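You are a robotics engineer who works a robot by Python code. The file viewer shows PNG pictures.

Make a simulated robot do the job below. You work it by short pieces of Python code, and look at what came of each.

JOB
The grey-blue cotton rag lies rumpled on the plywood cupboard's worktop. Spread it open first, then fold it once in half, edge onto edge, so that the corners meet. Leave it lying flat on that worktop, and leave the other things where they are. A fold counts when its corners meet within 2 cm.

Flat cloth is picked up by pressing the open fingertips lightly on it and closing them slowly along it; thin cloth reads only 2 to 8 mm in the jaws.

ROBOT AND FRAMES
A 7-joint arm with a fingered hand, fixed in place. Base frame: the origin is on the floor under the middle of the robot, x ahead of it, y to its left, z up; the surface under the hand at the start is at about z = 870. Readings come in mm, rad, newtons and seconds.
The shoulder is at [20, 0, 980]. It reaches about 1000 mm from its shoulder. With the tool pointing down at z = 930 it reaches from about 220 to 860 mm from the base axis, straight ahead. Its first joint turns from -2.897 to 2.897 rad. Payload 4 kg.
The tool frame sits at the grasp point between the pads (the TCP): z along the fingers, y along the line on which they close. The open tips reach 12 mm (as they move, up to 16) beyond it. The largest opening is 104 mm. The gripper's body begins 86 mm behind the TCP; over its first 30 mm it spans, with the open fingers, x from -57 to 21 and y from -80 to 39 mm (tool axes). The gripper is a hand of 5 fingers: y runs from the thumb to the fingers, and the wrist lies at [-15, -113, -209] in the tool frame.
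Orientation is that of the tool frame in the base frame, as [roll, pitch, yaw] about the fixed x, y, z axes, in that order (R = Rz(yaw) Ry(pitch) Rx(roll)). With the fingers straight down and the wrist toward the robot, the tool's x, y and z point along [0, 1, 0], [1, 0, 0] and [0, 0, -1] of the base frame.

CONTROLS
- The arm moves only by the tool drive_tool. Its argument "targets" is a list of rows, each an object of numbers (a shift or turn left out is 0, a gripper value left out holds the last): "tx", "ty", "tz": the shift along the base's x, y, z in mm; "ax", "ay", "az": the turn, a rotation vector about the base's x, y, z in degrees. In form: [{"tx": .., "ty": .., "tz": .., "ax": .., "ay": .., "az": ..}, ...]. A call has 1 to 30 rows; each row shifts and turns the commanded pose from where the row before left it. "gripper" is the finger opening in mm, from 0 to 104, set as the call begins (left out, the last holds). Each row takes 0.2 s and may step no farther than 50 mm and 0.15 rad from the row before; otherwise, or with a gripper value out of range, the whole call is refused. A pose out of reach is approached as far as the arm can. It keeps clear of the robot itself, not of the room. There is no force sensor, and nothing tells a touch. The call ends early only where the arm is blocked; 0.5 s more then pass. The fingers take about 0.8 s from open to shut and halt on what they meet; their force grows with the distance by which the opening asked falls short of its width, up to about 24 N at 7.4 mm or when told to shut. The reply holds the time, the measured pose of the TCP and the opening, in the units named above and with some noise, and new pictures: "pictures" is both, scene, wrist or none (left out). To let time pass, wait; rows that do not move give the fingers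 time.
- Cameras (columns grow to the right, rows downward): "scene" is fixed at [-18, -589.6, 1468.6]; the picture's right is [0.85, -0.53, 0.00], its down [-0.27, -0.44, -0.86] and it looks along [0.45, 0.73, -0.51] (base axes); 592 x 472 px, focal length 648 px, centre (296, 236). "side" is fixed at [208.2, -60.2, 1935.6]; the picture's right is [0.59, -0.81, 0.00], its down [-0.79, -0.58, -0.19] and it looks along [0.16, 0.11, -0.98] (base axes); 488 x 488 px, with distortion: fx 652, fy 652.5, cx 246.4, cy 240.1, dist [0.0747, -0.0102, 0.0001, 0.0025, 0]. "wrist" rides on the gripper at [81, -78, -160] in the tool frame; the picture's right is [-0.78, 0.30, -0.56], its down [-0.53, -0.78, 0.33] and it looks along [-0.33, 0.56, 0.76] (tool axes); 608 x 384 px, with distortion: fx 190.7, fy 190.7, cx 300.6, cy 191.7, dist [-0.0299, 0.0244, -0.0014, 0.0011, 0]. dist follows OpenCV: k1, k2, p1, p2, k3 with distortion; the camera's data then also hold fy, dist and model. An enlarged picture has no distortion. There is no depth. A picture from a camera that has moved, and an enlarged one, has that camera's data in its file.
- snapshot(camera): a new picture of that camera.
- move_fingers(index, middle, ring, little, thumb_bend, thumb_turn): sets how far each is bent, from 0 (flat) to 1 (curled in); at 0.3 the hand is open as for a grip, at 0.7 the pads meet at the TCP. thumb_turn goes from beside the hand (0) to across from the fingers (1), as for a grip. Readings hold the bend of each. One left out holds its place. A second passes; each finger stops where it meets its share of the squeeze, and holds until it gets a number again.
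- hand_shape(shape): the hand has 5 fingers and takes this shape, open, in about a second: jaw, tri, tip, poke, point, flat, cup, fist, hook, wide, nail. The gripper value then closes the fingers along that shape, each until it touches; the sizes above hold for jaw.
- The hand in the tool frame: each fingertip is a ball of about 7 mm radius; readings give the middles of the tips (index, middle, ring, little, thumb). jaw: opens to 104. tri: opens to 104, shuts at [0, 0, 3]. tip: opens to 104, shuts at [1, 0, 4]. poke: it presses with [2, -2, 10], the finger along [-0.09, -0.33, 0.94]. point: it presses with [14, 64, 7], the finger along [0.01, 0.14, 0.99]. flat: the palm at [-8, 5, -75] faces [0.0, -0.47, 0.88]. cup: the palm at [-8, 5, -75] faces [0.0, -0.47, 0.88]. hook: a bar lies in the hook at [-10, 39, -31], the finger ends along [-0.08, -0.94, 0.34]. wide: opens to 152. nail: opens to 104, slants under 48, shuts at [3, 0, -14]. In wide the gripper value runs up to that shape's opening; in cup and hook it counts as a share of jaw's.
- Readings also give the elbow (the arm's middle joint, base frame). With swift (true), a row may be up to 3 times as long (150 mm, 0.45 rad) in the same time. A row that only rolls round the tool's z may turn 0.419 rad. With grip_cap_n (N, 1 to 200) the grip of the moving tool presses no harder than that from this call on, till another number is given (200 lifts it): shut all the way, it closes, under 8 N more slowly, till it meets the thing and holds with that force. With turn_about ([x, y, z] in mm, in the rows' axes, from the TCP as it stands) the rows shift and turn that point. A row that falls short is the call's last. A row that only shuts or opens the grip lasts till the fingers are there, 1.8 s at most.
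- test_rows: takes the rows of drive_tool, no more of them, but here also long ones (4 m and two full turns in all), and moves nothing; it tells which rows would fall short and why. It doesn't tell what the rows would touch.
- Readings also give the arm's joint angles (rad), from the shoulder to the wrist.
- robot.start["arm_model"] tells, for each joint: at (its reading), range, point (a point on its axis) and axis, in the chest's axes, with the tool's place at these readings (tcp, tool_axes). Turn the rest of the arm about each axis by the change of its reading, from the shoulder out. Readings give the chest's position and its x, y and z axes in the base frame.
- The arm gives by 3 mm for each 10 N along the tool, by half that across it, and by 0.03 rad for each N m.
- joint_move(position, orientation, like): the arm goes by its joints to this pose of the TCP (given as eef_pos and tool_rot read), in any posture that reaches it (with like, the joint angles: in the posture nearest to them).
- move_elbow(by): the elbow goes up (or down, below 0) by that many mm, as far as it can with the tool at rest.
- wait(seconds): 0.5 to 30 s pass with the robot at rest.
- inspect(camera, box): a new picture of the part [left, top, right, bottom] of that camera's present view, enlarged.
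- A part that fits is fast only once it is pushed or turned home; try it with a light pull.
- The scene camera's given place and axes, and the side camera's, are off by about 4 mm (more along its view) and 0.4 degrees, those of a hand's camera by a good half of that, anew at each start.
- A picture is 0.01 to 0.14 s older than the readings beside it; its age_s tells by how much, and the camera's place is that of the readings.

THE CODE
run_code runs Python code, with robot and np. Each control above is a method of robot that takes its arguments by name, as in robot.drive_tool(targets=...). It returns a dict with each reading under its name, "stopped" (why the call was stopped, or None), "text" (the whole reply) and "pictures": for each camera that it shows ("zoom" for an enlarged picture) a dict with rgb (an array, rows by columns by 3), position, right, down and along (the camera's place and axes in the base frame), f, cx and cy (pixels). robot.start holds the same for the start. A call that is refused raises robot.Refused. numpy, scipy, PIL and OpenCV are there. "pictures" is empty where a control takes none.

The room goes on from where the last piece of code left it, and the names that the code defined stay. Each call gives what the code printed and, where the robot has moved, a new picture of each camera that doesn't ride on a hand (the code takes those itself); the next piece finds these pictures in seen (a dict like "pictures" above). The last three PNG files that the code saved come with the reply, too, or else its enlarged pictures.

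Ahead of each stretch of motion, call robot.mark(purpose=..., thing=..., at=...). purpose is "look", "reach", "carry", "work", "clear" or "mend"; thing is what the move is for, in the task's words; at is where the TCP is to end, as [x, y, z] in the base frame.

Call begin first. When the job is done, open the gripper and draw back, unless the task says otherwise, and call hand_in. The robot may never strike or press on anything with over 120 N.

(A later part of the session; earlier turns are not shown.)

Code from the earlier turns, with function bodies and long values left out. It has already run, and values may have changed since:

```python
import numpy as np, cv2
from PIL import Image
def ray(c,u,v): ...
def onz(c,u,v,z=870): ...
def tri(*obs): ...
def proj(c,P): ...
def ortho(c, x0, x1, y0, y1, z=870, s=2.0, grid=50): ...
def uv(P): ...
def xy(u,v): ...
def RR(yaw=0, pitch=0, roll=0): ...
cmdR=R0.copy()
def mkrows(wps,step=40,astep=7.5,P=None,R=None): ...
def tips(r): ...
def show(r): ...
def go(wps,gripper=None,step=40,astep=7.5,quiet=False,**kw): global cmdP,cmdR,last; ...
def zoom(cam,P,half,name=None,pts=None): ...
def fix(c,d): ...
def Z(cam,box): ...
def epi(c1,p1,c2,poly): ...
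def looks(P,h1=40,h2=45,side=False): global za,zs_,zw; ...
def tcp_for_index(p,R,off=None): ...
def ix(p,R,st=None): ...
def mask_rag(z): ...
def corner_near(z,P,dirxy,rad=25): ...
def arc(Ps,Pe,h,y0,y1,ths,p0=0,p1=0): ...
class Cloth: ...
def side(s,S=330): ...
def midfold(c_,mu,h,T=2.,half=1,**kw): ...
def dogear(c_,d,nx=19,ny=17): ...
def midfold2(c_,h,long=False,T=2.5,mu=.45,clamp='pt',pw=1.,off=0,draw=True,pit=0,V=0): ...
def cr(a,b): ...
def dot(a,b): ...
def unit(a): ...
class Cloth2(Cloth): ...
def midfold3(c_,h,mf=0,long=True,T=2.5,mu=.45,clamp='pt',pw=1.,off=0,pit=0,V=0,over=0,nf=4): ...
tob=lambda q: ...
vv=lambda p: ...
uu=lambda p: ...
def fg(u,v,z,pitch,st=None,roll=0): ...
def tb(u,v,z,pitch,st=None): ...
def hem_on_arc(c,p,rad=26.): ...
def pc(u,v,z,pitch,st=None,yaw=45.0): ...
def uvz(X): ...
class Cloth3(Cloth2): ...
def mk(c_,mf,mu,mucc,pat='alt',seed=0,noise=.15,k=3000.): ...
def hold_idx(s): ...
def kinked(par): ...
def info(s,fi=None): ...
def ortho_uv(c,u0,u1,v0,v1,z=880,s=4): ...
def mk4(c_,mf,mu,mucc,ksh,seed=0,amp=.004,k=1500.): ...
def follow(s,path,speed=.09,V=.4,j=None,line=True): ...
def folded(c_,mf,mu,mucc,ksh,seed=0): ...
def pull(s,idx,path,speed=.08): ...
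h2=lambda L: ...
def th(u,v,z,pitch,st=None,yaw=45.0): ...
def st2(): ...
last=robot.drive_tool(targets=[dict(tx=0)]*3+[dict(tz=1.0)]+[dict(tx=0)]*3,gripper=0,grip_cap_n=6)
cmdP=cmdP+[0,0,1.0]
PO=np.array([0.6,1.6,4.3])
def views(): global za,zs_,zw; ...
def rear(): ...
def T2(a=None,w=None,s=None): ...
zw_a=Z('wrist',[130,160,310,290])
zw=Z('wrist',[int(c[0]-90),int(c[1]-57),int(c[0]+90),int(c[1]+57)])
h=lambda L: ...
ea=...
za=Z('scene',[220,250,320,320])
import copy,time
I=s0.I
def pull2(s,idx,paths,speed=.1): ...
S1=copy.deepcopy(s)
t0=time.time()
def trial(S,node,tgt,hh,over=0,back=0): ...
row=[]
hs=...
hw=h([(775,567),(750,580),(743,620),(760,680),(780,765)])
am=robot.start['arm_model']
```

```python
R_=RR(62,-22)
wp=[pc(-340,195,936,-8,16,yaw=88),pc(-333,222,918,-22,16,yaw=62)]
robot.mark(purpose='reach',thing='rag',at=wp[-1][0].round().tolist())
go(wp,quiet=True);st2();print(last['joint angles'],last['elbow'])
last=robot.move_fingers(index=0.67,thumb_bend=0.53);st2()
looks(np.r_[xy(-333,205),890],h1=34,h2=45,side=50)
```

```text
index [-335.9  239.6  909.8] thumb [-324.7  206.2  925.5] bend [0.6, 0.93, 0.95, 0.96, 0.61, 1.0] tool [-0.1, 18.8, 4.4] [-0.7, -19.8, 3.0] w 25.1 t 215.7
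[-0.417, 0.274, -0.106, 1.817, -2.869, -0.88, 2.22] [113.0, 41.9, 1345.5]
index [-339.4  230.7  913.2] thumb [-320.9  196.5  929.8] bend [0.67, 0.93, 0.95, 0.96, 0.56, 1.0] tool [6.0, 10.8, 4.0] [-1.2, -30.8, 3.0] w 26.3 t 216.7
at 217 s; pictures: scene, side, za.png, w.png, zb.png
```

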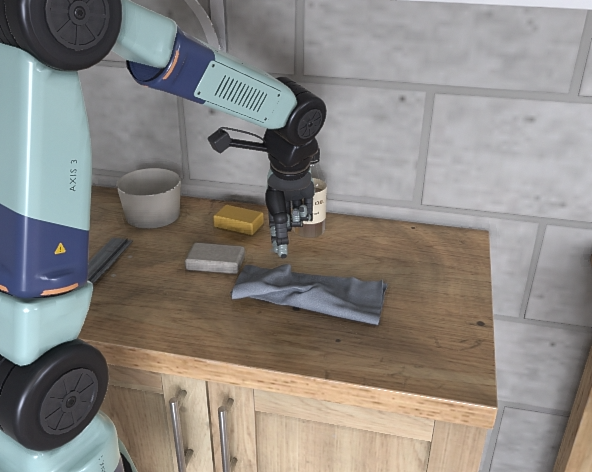

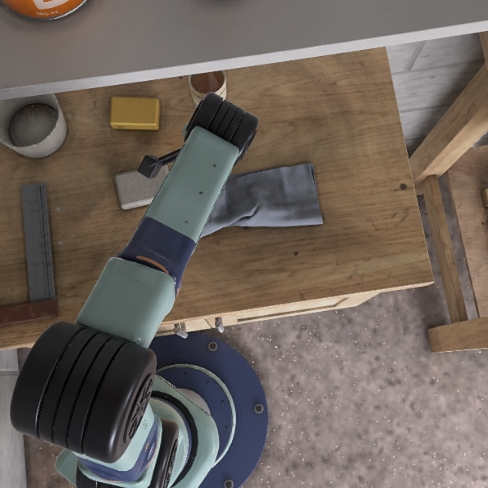

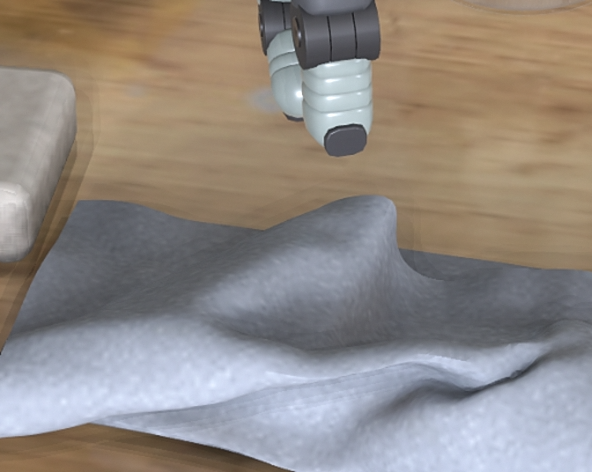

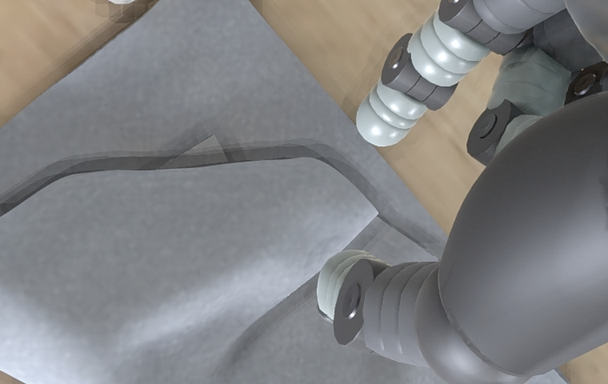

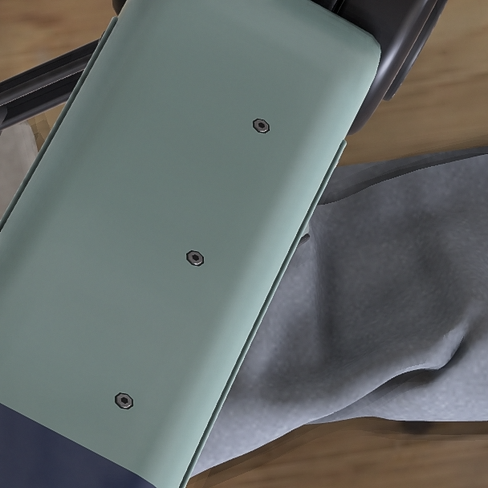

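```python
hs=[(200,262),(265,230),(310,210),(350,197),(380,196),(395,208),(398,245),(415,270),(445,280)]
for p in [(250,161),(290,157),(310,157),(335,170),(358,192),(378,212)]:
    X,e=epi(zw,p,za,hs);X2,e2=epi(zw,p,zw_a,ea);print(p,np.round(uvz(X),1),e,np.round(uvz(X2),1),e2)
print('tip',np.round(uvz(tri((zw,214,135),(zw_a,245,160))[0]),1))
def iu(u,v,z,R,st=None): return ix(np.r_[xy(u,v),z],R,st)
wp=[iu(-334,228,897,R_,10),iu(-332,225,883,R_,7)]
robot.mark(purpose='reach',thing='rag',at=wp[-1][0].round().tolist())
go(wp,quiet=True);st2();print(last['joint angles'],last['elbow'])
looks(np.r_[xy(-333,205),890],h1=30,h2=36)
```

```text
(250, 161) [-349.8  199.5  888.4] [0.0, 0.0] [-348.3  199.8  882.9] [0.0, 0.0]
(290, 157) [-343.3  207.7  889.1] [0.0, 0.0] [-340.9  208.5  881. ] [0.0, 0.0]
(310, 157) [-339.7  211.6  889.7] [0.0, 0.0] [-337.6  212.5  883. ] [0.0, 0.0]
(335, 170) [-333.2  213.9  892.8] [0.0, 0.0] [-335.1  213.3  898.2] [0.0, 0.0]
(358, 192) [-325.7  214.2  896.7] [0.0, 0.0] [-332.1  212.1  912.8] [0.0, 0.0]
(378, 212) [-312.5  216.4  884.8] [0.0, 0.0] [-327.1  211.8  918.3] [0.0, 0.0]
tip [-357.4  198.2  869.9]
index [-329.3  226.   881.4] thumb [-310.8  191.8  898. ] bend [0.67, 0.93, 0.95, 0.96, 0.56, 1.0] tool [6.0, 10.8, 4.0] [-1.2, -30.8, 3.0] w 26.3 t 218.2
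[-0.513, 0.328, -0.251, 1.854, -2.773, -0.815, 2.107] [127.8, 60.2, 1337.9]
at 219 s; pictures: scene, side, za.png, w.png
```

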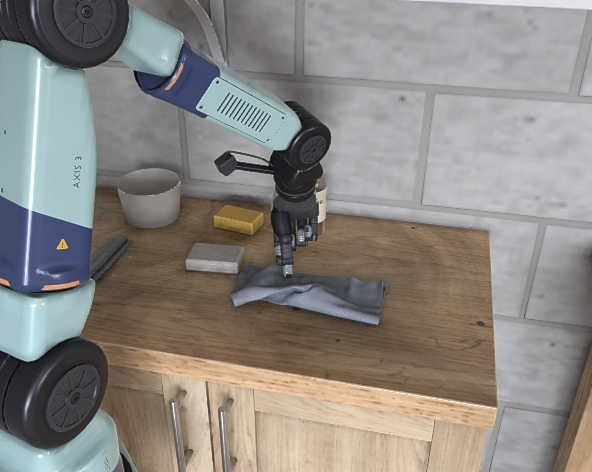

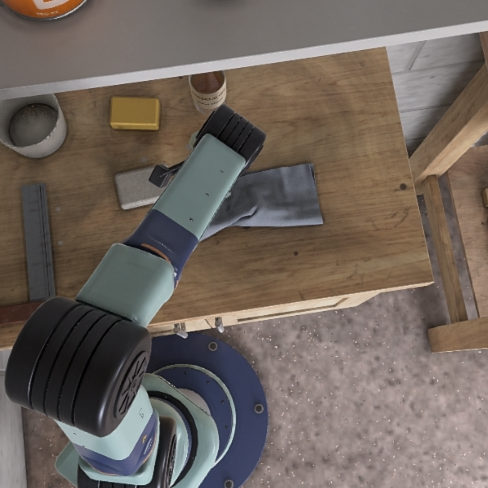

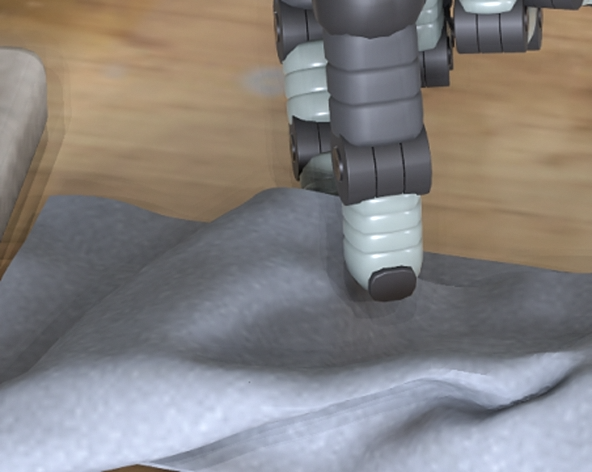

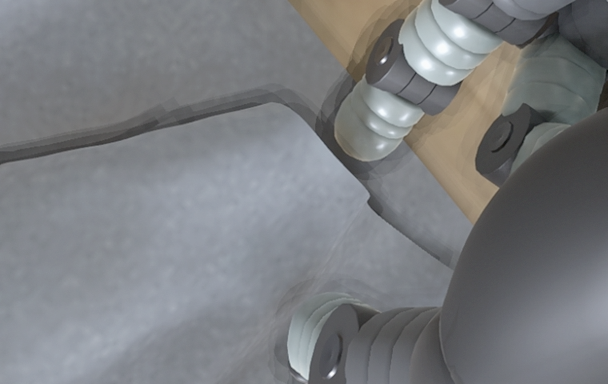

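```python
hs=[(100,290),(150,252),(200,222),(240,200),(265,189),(290,187),(315,191),(340,196)]
for p in [(150,132),(220,113),(270,102),(290,108),(315,133),(345,170),(370,195),(369,205),(410,237)]:
    X,e=epi(zw,p,za,hs);print(p,np.round(uvz(X),1),e,np.round(uvz(onz(zw,*p,880)),1))
views()
```

```text
(150, 132) [-361.2  191.3  891.6] [0.0, 0.0] [-359.   191.9  880. ]
(220, 113) [-355.5  202.3  891.7] [0.0, 0.0] [-352.9  203.6  880. ]
(270, 102) [-351.   210.   891.8] [0.0, 0.0] [-348.  212.  880.]
(290, 108) [-348.1  211.9  893.3] [0.0, 0.0] [-344.5  214.2  880. ]
(315, 133) [-342.6  211.8  896.9] [0.0, 0.0] [-337.4  214.7  880. ]
(345, 170) [-334.4  211.3  898.8] [0.0, 0.0] [-327.6  214.6  880. ]
(370, 195) [-327.4  212.   897.9] [0.0, 0.0] [-320.2  215.2  880. ]
(369, 205) [-326.5  210.6  898.9] [0.0, 0.0] [-318.9  213.8  880. ]
(410, 237) [-322.1  209.4  902.8] [4.0, 4.0] [-307.7  215.9  880. ]
at 219 s; pictures: za.png, zb.png, w.png
```

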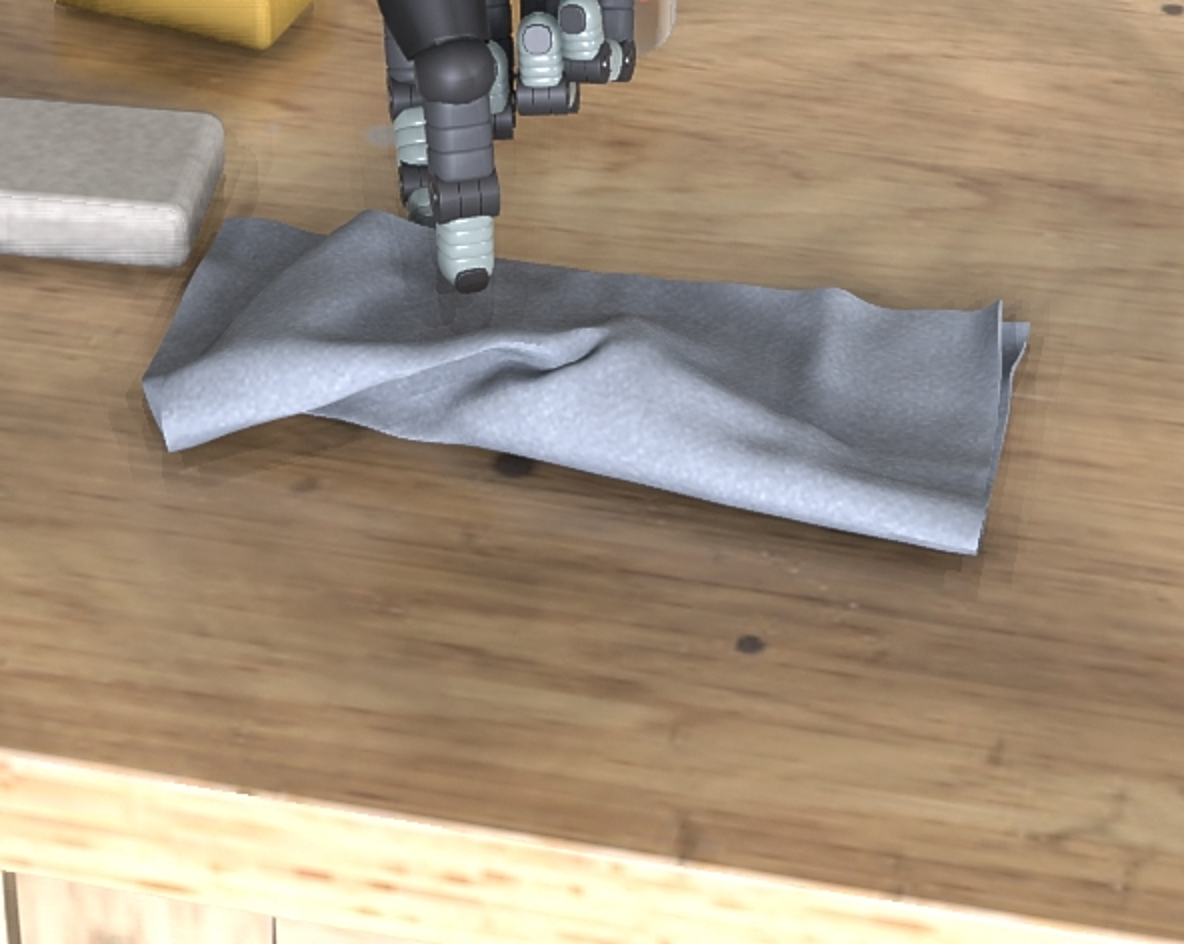

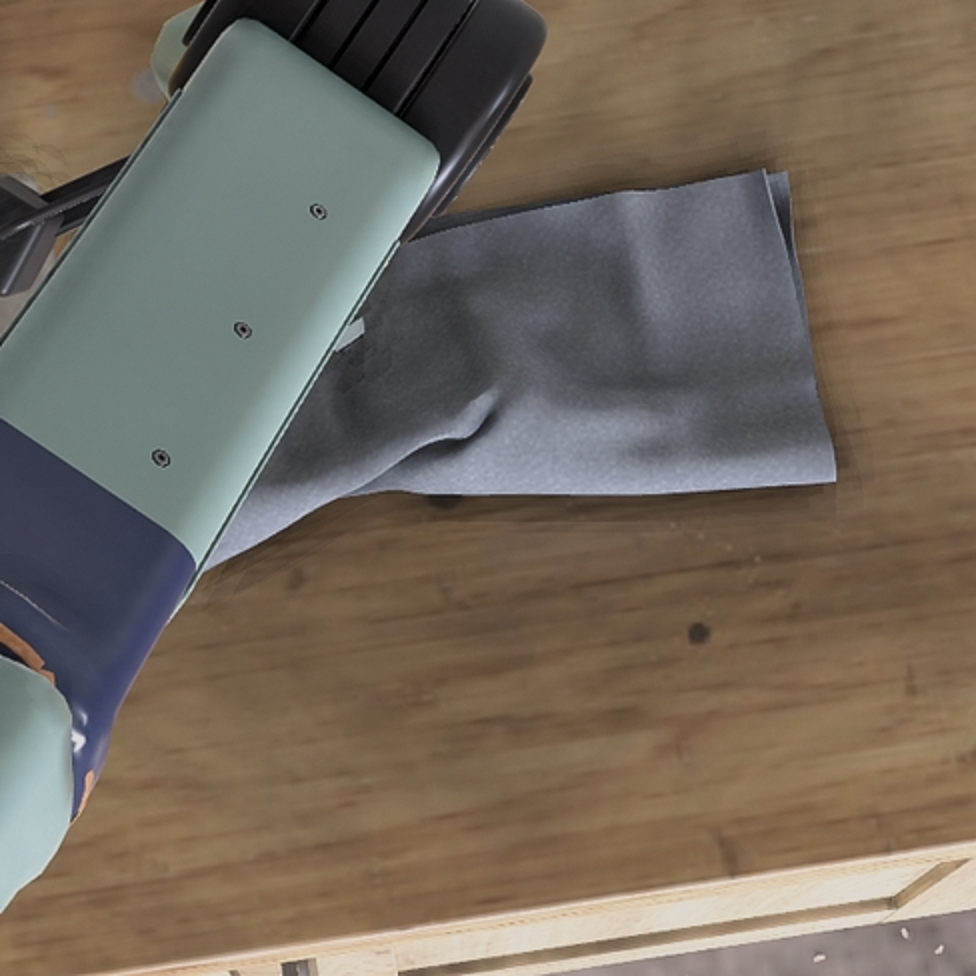

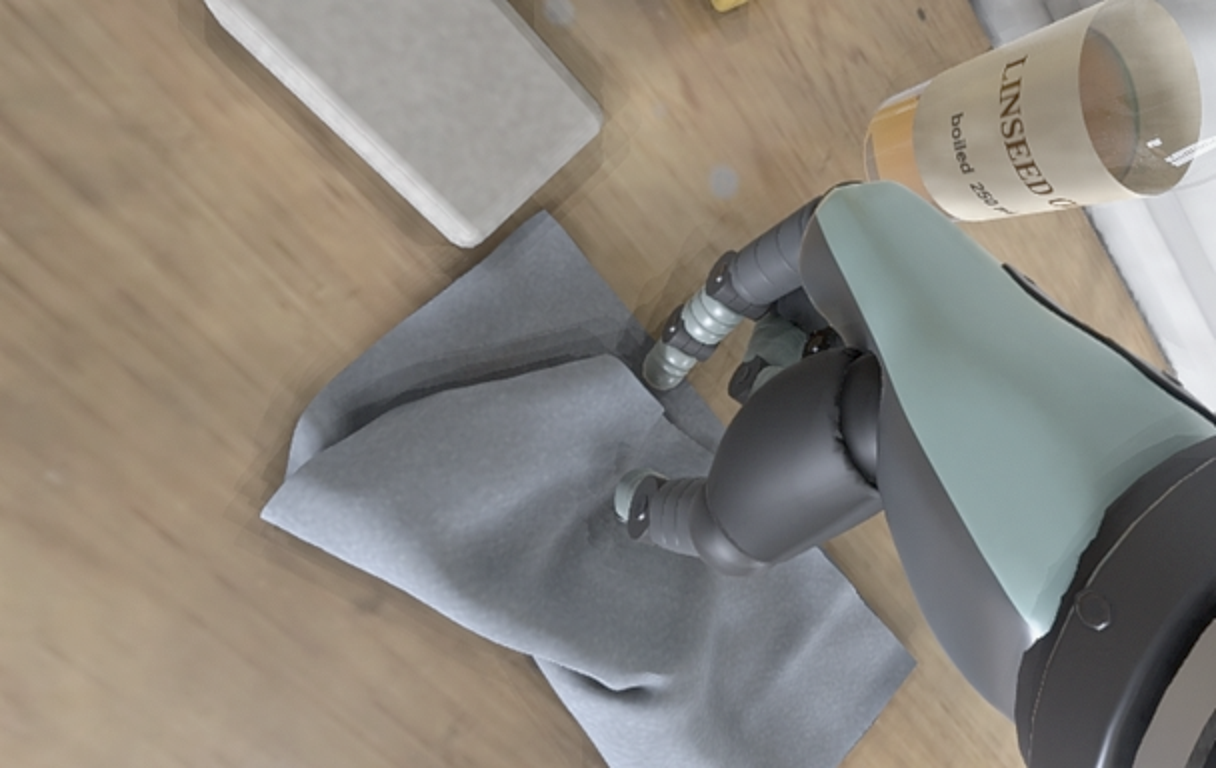

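```python
wp=[iu(-340,223,883,R_,8),iu(-339,212,884.5,R_,6)]
robot.mark(purpose='reach',thing='rag',at=wp[-1][0].round().tolist())
go(wp,quiet=True);st2();print(last['joint angles'],last['elbow'])
looks(np.r_[xy(-337,202),890],h1=30,h2=36)
```

```text
index [-336.9  214.3  884.7] thumb [-318.4  180.   901.2] bend [0.67, 0.93, 0.95, 0.96, 0.56, 1.0] tool [6.0, 10.8, 4.0] [-1.2, -30.8, 3.0] w 26.3 t 219.7
[-0.524, 0.291, -0.255, 1.895, -2.78, -0.808, 2.112] [115.1, 55.8, 1345.2]
at 220 s; pictures: scene, side, za.png, w.png
```

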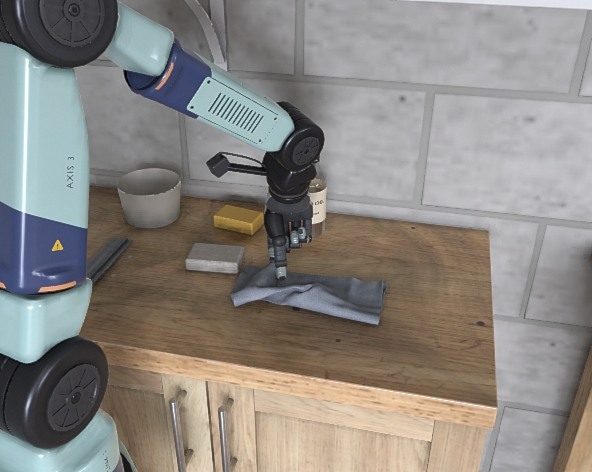

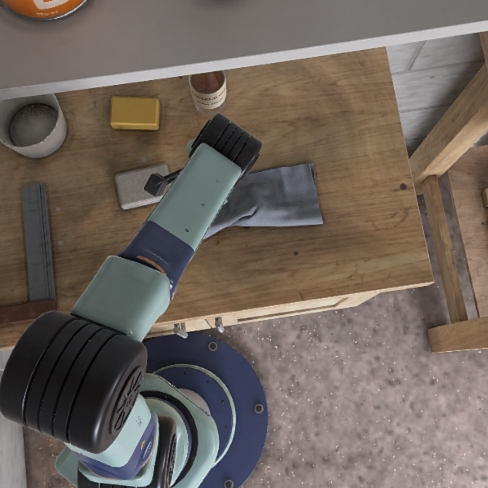

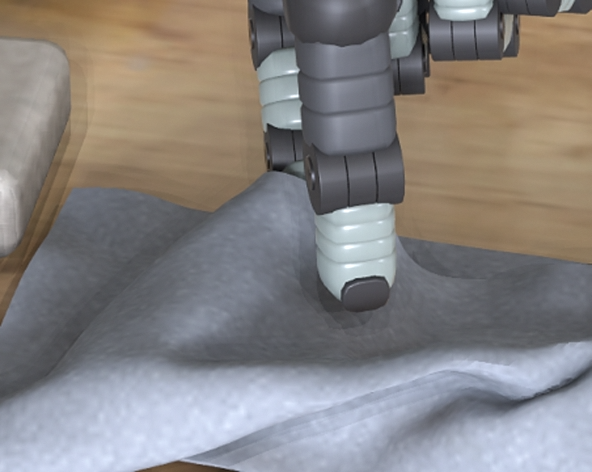

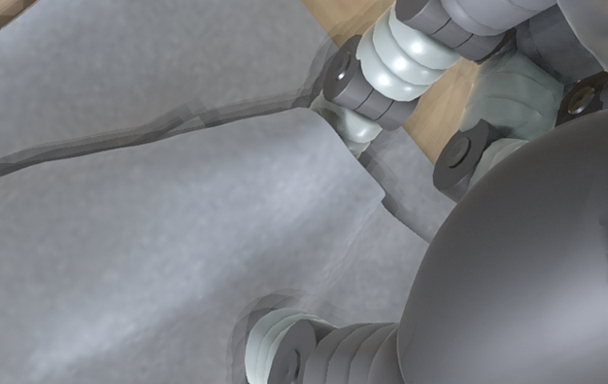

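```python
wp=[iu(-340,208,888.5,R_,6)]
go(wp,quiet=True);st2()
looks(np.r_[xy(-337,202),892],h1=30,h2=36);Image.open('w.png').save('w0.png')
robot.mark(purpose='work',thing='rag',at=cmdP.round().tolist())
last=robot.move_fingers(thumb_bend=0.68);st2()
looks(np.r_[xy(-337,202),892],h1=30,h2=36)
```

```text
index [-339.4  207.8  886.1] thumb [-321.   173.6  902.7] bend [0.67, 0.93, 0.95, 0.96, 0.56, 1.0] tool [6.0, 10.8, 4.0] [-1.2, -30.8, 3.0] w 26.3 t 220.5
index [-339.3  207.9  886.1] thumb [-328.1  190.5  895.5] bend [0.67, 0.93, 0.95, 0.96, 0.67, 1.0] tool [6.0, 10.8, 4.0] [0.6, -11.2, 2.8] w 8.1 t 221.3
at 221 s; pictures: scene, side, w0.png, za.png, w.png
```

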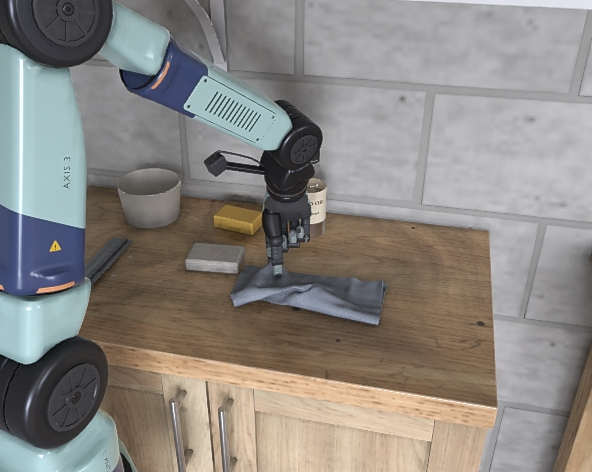

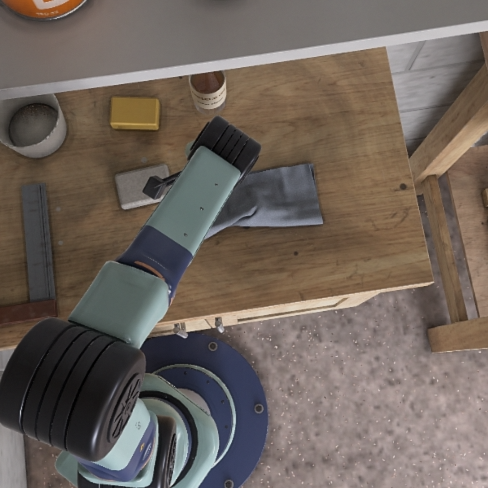

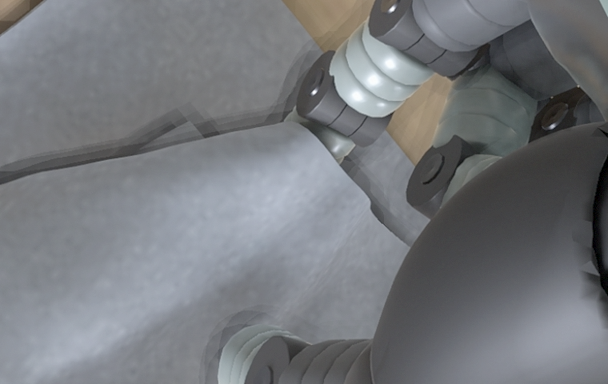

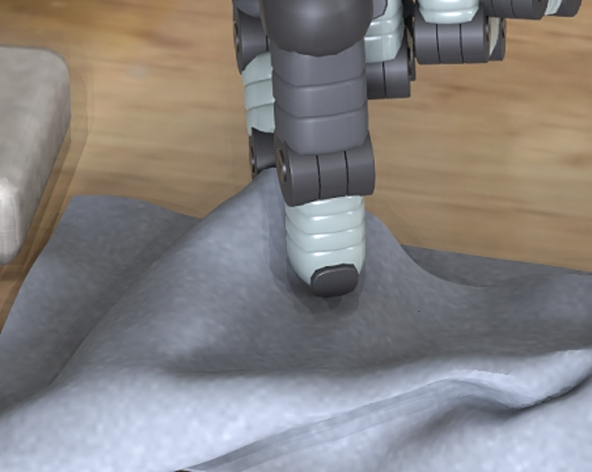

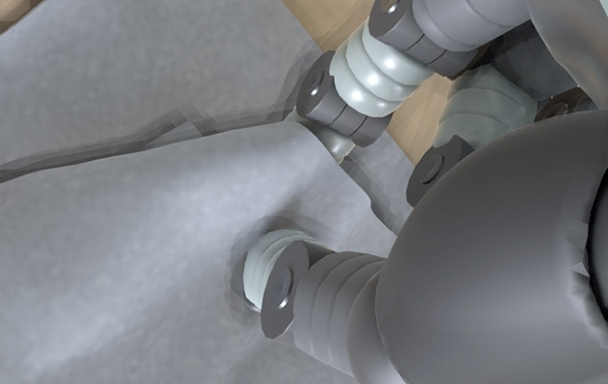

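```python
last=robot.drive_tool(targets=[dict(tz=0.5)]*4+[dict(tx=0)]*2,gripper=0,grip_cap_n=6);cmdP=cmdP+[0,0,2.0];st2()
print(np.round(uvz(cmdP+cmdR@PO),1))
looks(np.r_[xy(-340,200),892],h1=34,h2=45)
```

```text
index [-332.4  206.6  889. ] thumb [-327.9  194.8  896. ] bend [0.66, 0.99, 1.0, 1.0, 0.7, 1.0] tool [0.7, 6.8, 5.3] [-0.1, -7.5, 3.6] w 0.0 t 223.2
[-332.2  201.4  893.7]
at 224 s; pictures: scene, side, za.png, w.png
```

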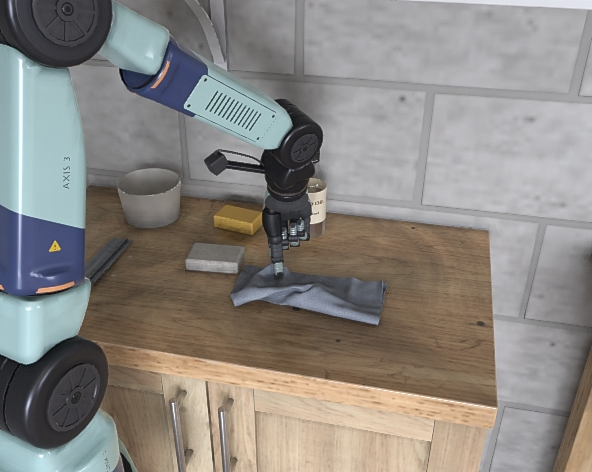

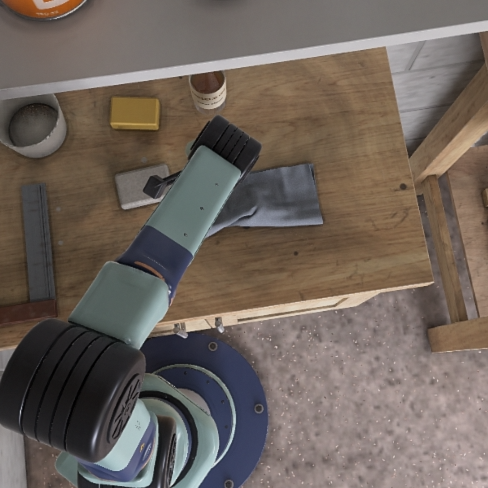

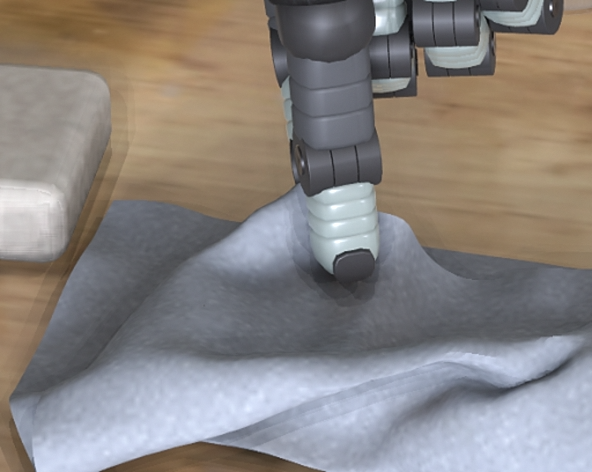

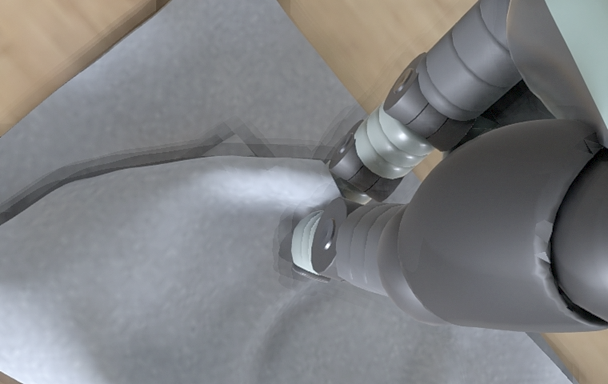

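```python
wp=[pc(-329,205,914,-18,6,yaw=60)]
robot.mark(purpose='mend',thing='rag',at=wp[-1][0].round().tolist())
go(wp,quiet=True,astep=4);st2()
views()
```

```text
index [-327.3  209.8  909.6] thumb [-322.6  198.1  915.6] bend [0.66, 1.0, 1.0, 1.0, 0.7, 1.0] tool [0.7, 6.8, 5.3] [-0.6, -6.9, 3.4] w 0.0 t 225.0
at 226 s; pictures: scene, side, za.png, zb.png, w.png
```

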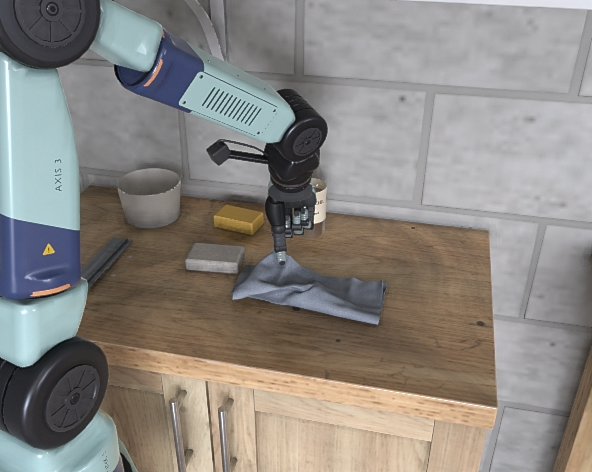

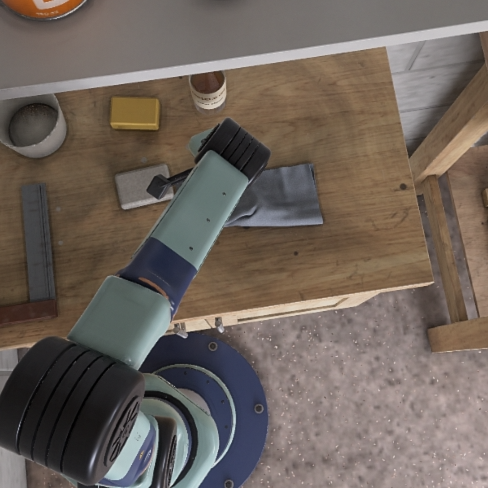

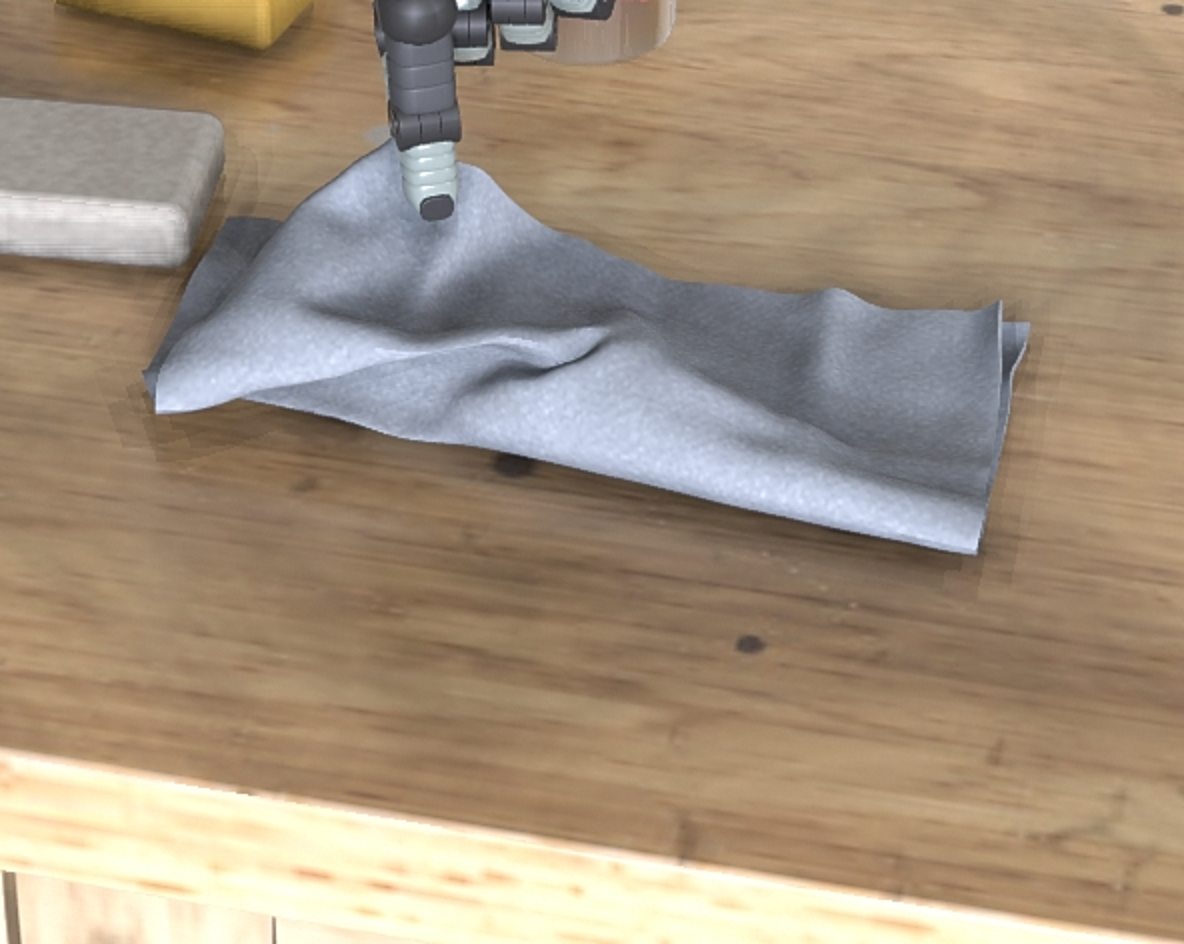

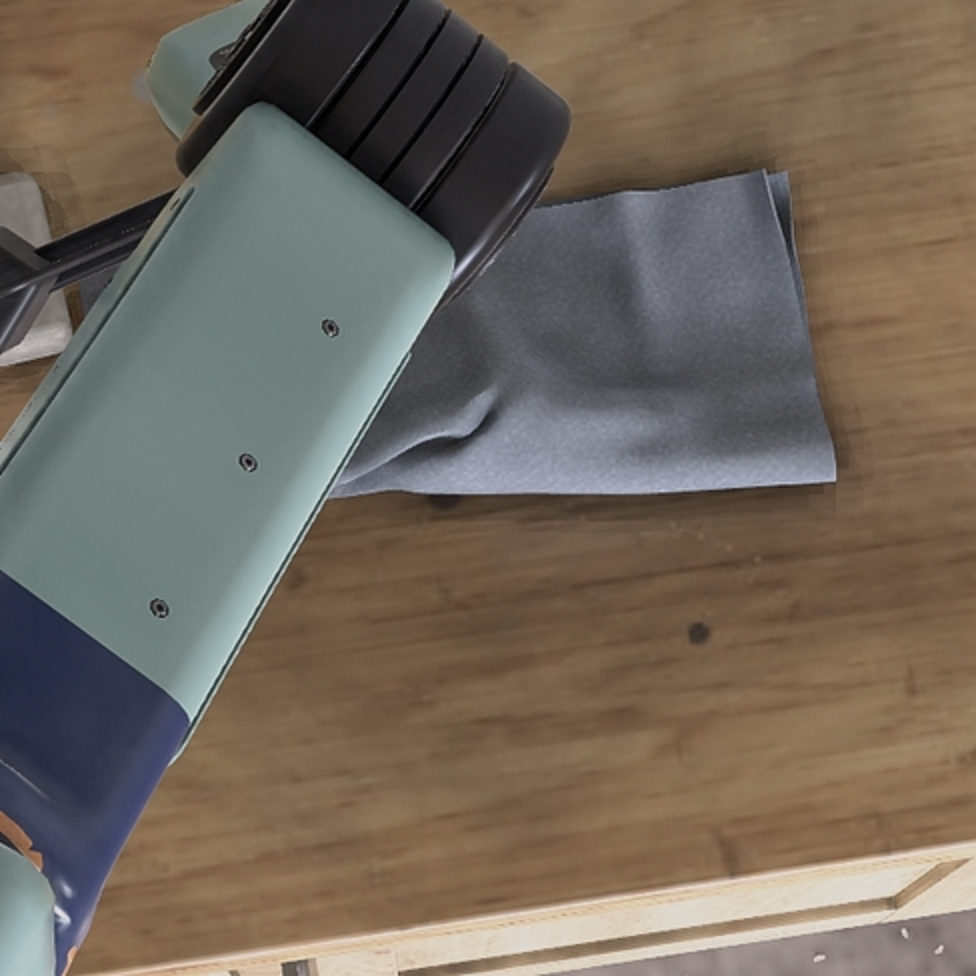

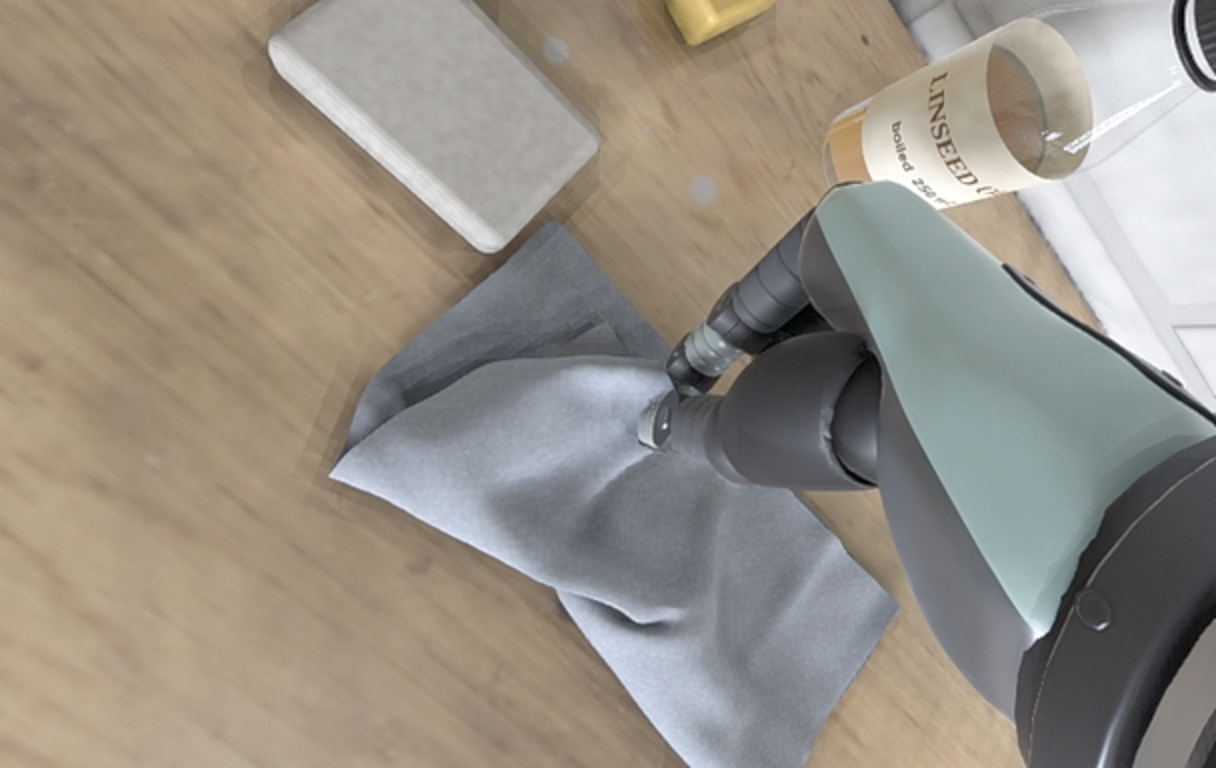

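```python
print('tip',[np.round(uvz(onz(zw,606/2,322/2,z)),1) for z in (876,885)],'D',np.round(uvz(onz(zw,555/2,221/2,876)),1))
def zoomw(P,hh=36,g=0.55,name='w.png'):
    global zw
    w=robot.snapshot(camera='wrist')['pictures']['wrist'];c=proj(w,P);hw=hh*608/384
    zw=Z('wrist',[int(c[0]-hw),int(c[1]-hh),int(c[0]+hw),int(c[1]+hh)]);a=zw['rgb']/255.;a=np.clip((a-.15)/.65,0,1)**g*255
    Image.fromarray(a.astype(np.uint8)).resize((1216,768),Image.BICUBIC).save(name)
def zooms(box,g=0.7,name='za.png'):
    global za
    za=Z('scene',box);a=za['rgb']/255.;a=np.clip((a-.12)/.72,0,1)**g*255
    Image.fromarray(a.astype(np.uint8)).resize((1184,944),Image.BICUBIC).save(name)
zoomw(np.r_[xy(-355,200),885],40,0.9);zooms([222,240,312,312],0.9)
```

```text
tip [array([-354.6,  215.6,  876. ]), array([-356.3,  213.3,  885. ])] D [-394.4  226.7  876. ]
at 229 s; pictures: w.png, za.png
```

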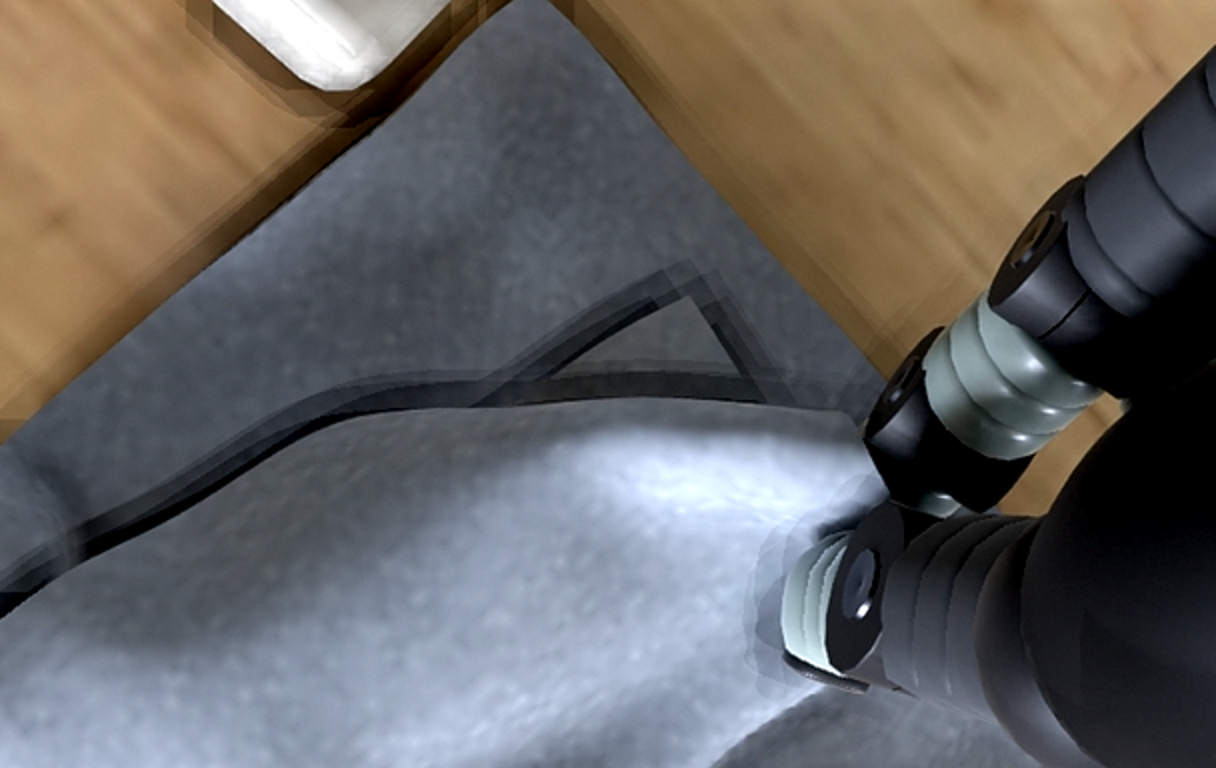

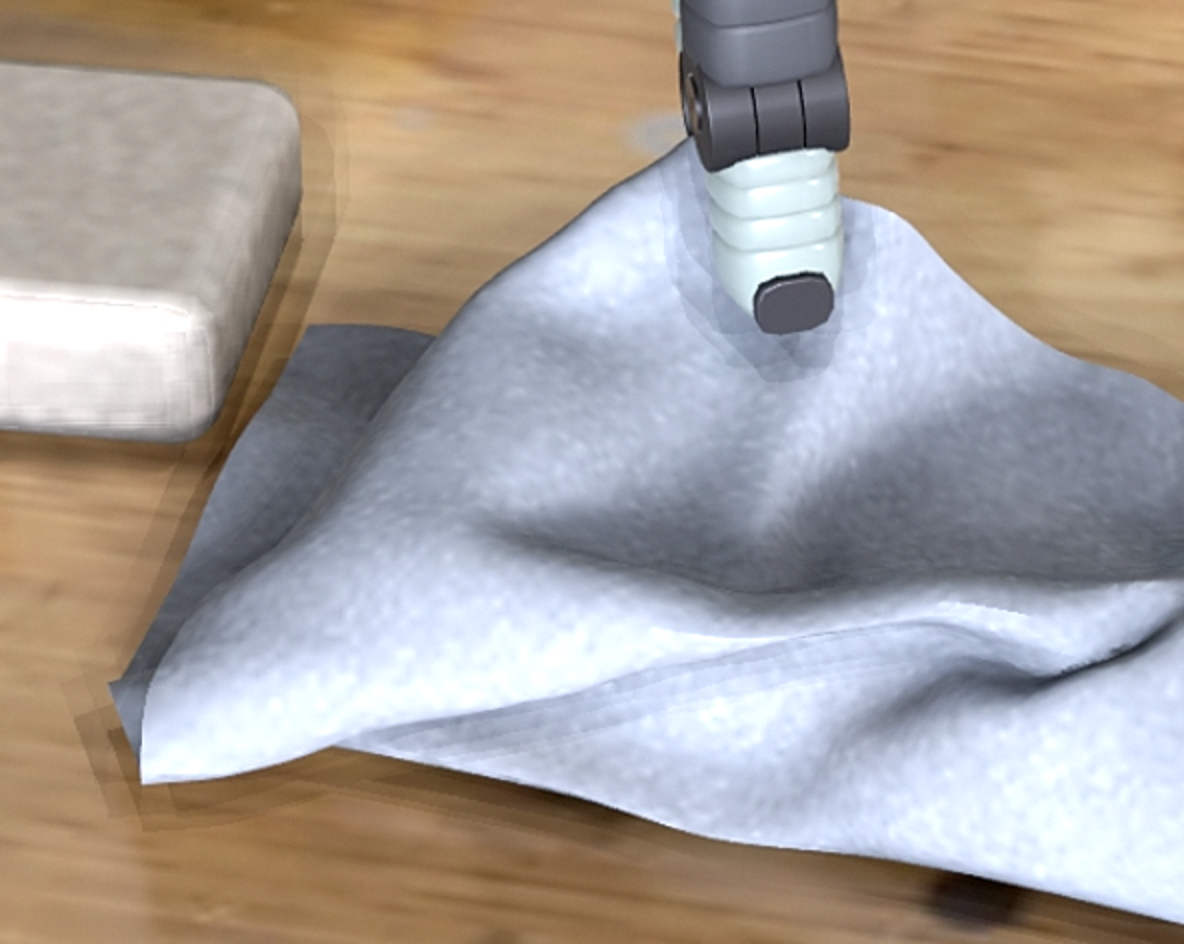

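```python
def pr(u,v,z,yaw,pitch,roll,st=None):
    R=RR(yaw,pitch,roll);p=np.r_[xy(u,v),z]-R@PO
    return (p,R,st) if st else (p,R)
PO=np.array([0.1,0.0,4.3])
wp=[pr(-333,214,914,60,-18,26,4)]
rows,_,_=mkrows(wp,astep=5);print(robot.test_rows(targets=rows)['text'][:150])
robot.mark(purpose='work',thing='rag',at=wp[-1][0].round().tolist())
go(wp,quiet=True,astep=5);st2();print(last['joint angles'])
zoomw(np.r_[xy(-355,200),885],55,0.9);zooms([222,235,332,323],0.9)
```

```text
every row is in reach
fingertips at the last pose, as now bent (base frame): [[425.0, 170.0, 911.0], [461.0, 158.0, 964.0], [475.0, 148.0, 963.0], [48
index [-333.9  220.   911.4] thumb [-329.7  207.9  915.6] bend [0.66, 1.0, 1.0, 1.0, 0.7, 1.0] tool [0.7, 6.8, 5.3] [0.1, -6.6, 4.9] w 0.0 t 231.0
[-0.337, 0.428, -0.253, 1.717, -2.468, -1.192, 2.094]
at 231 s; pictures: scene, side, w.png, za.png
```

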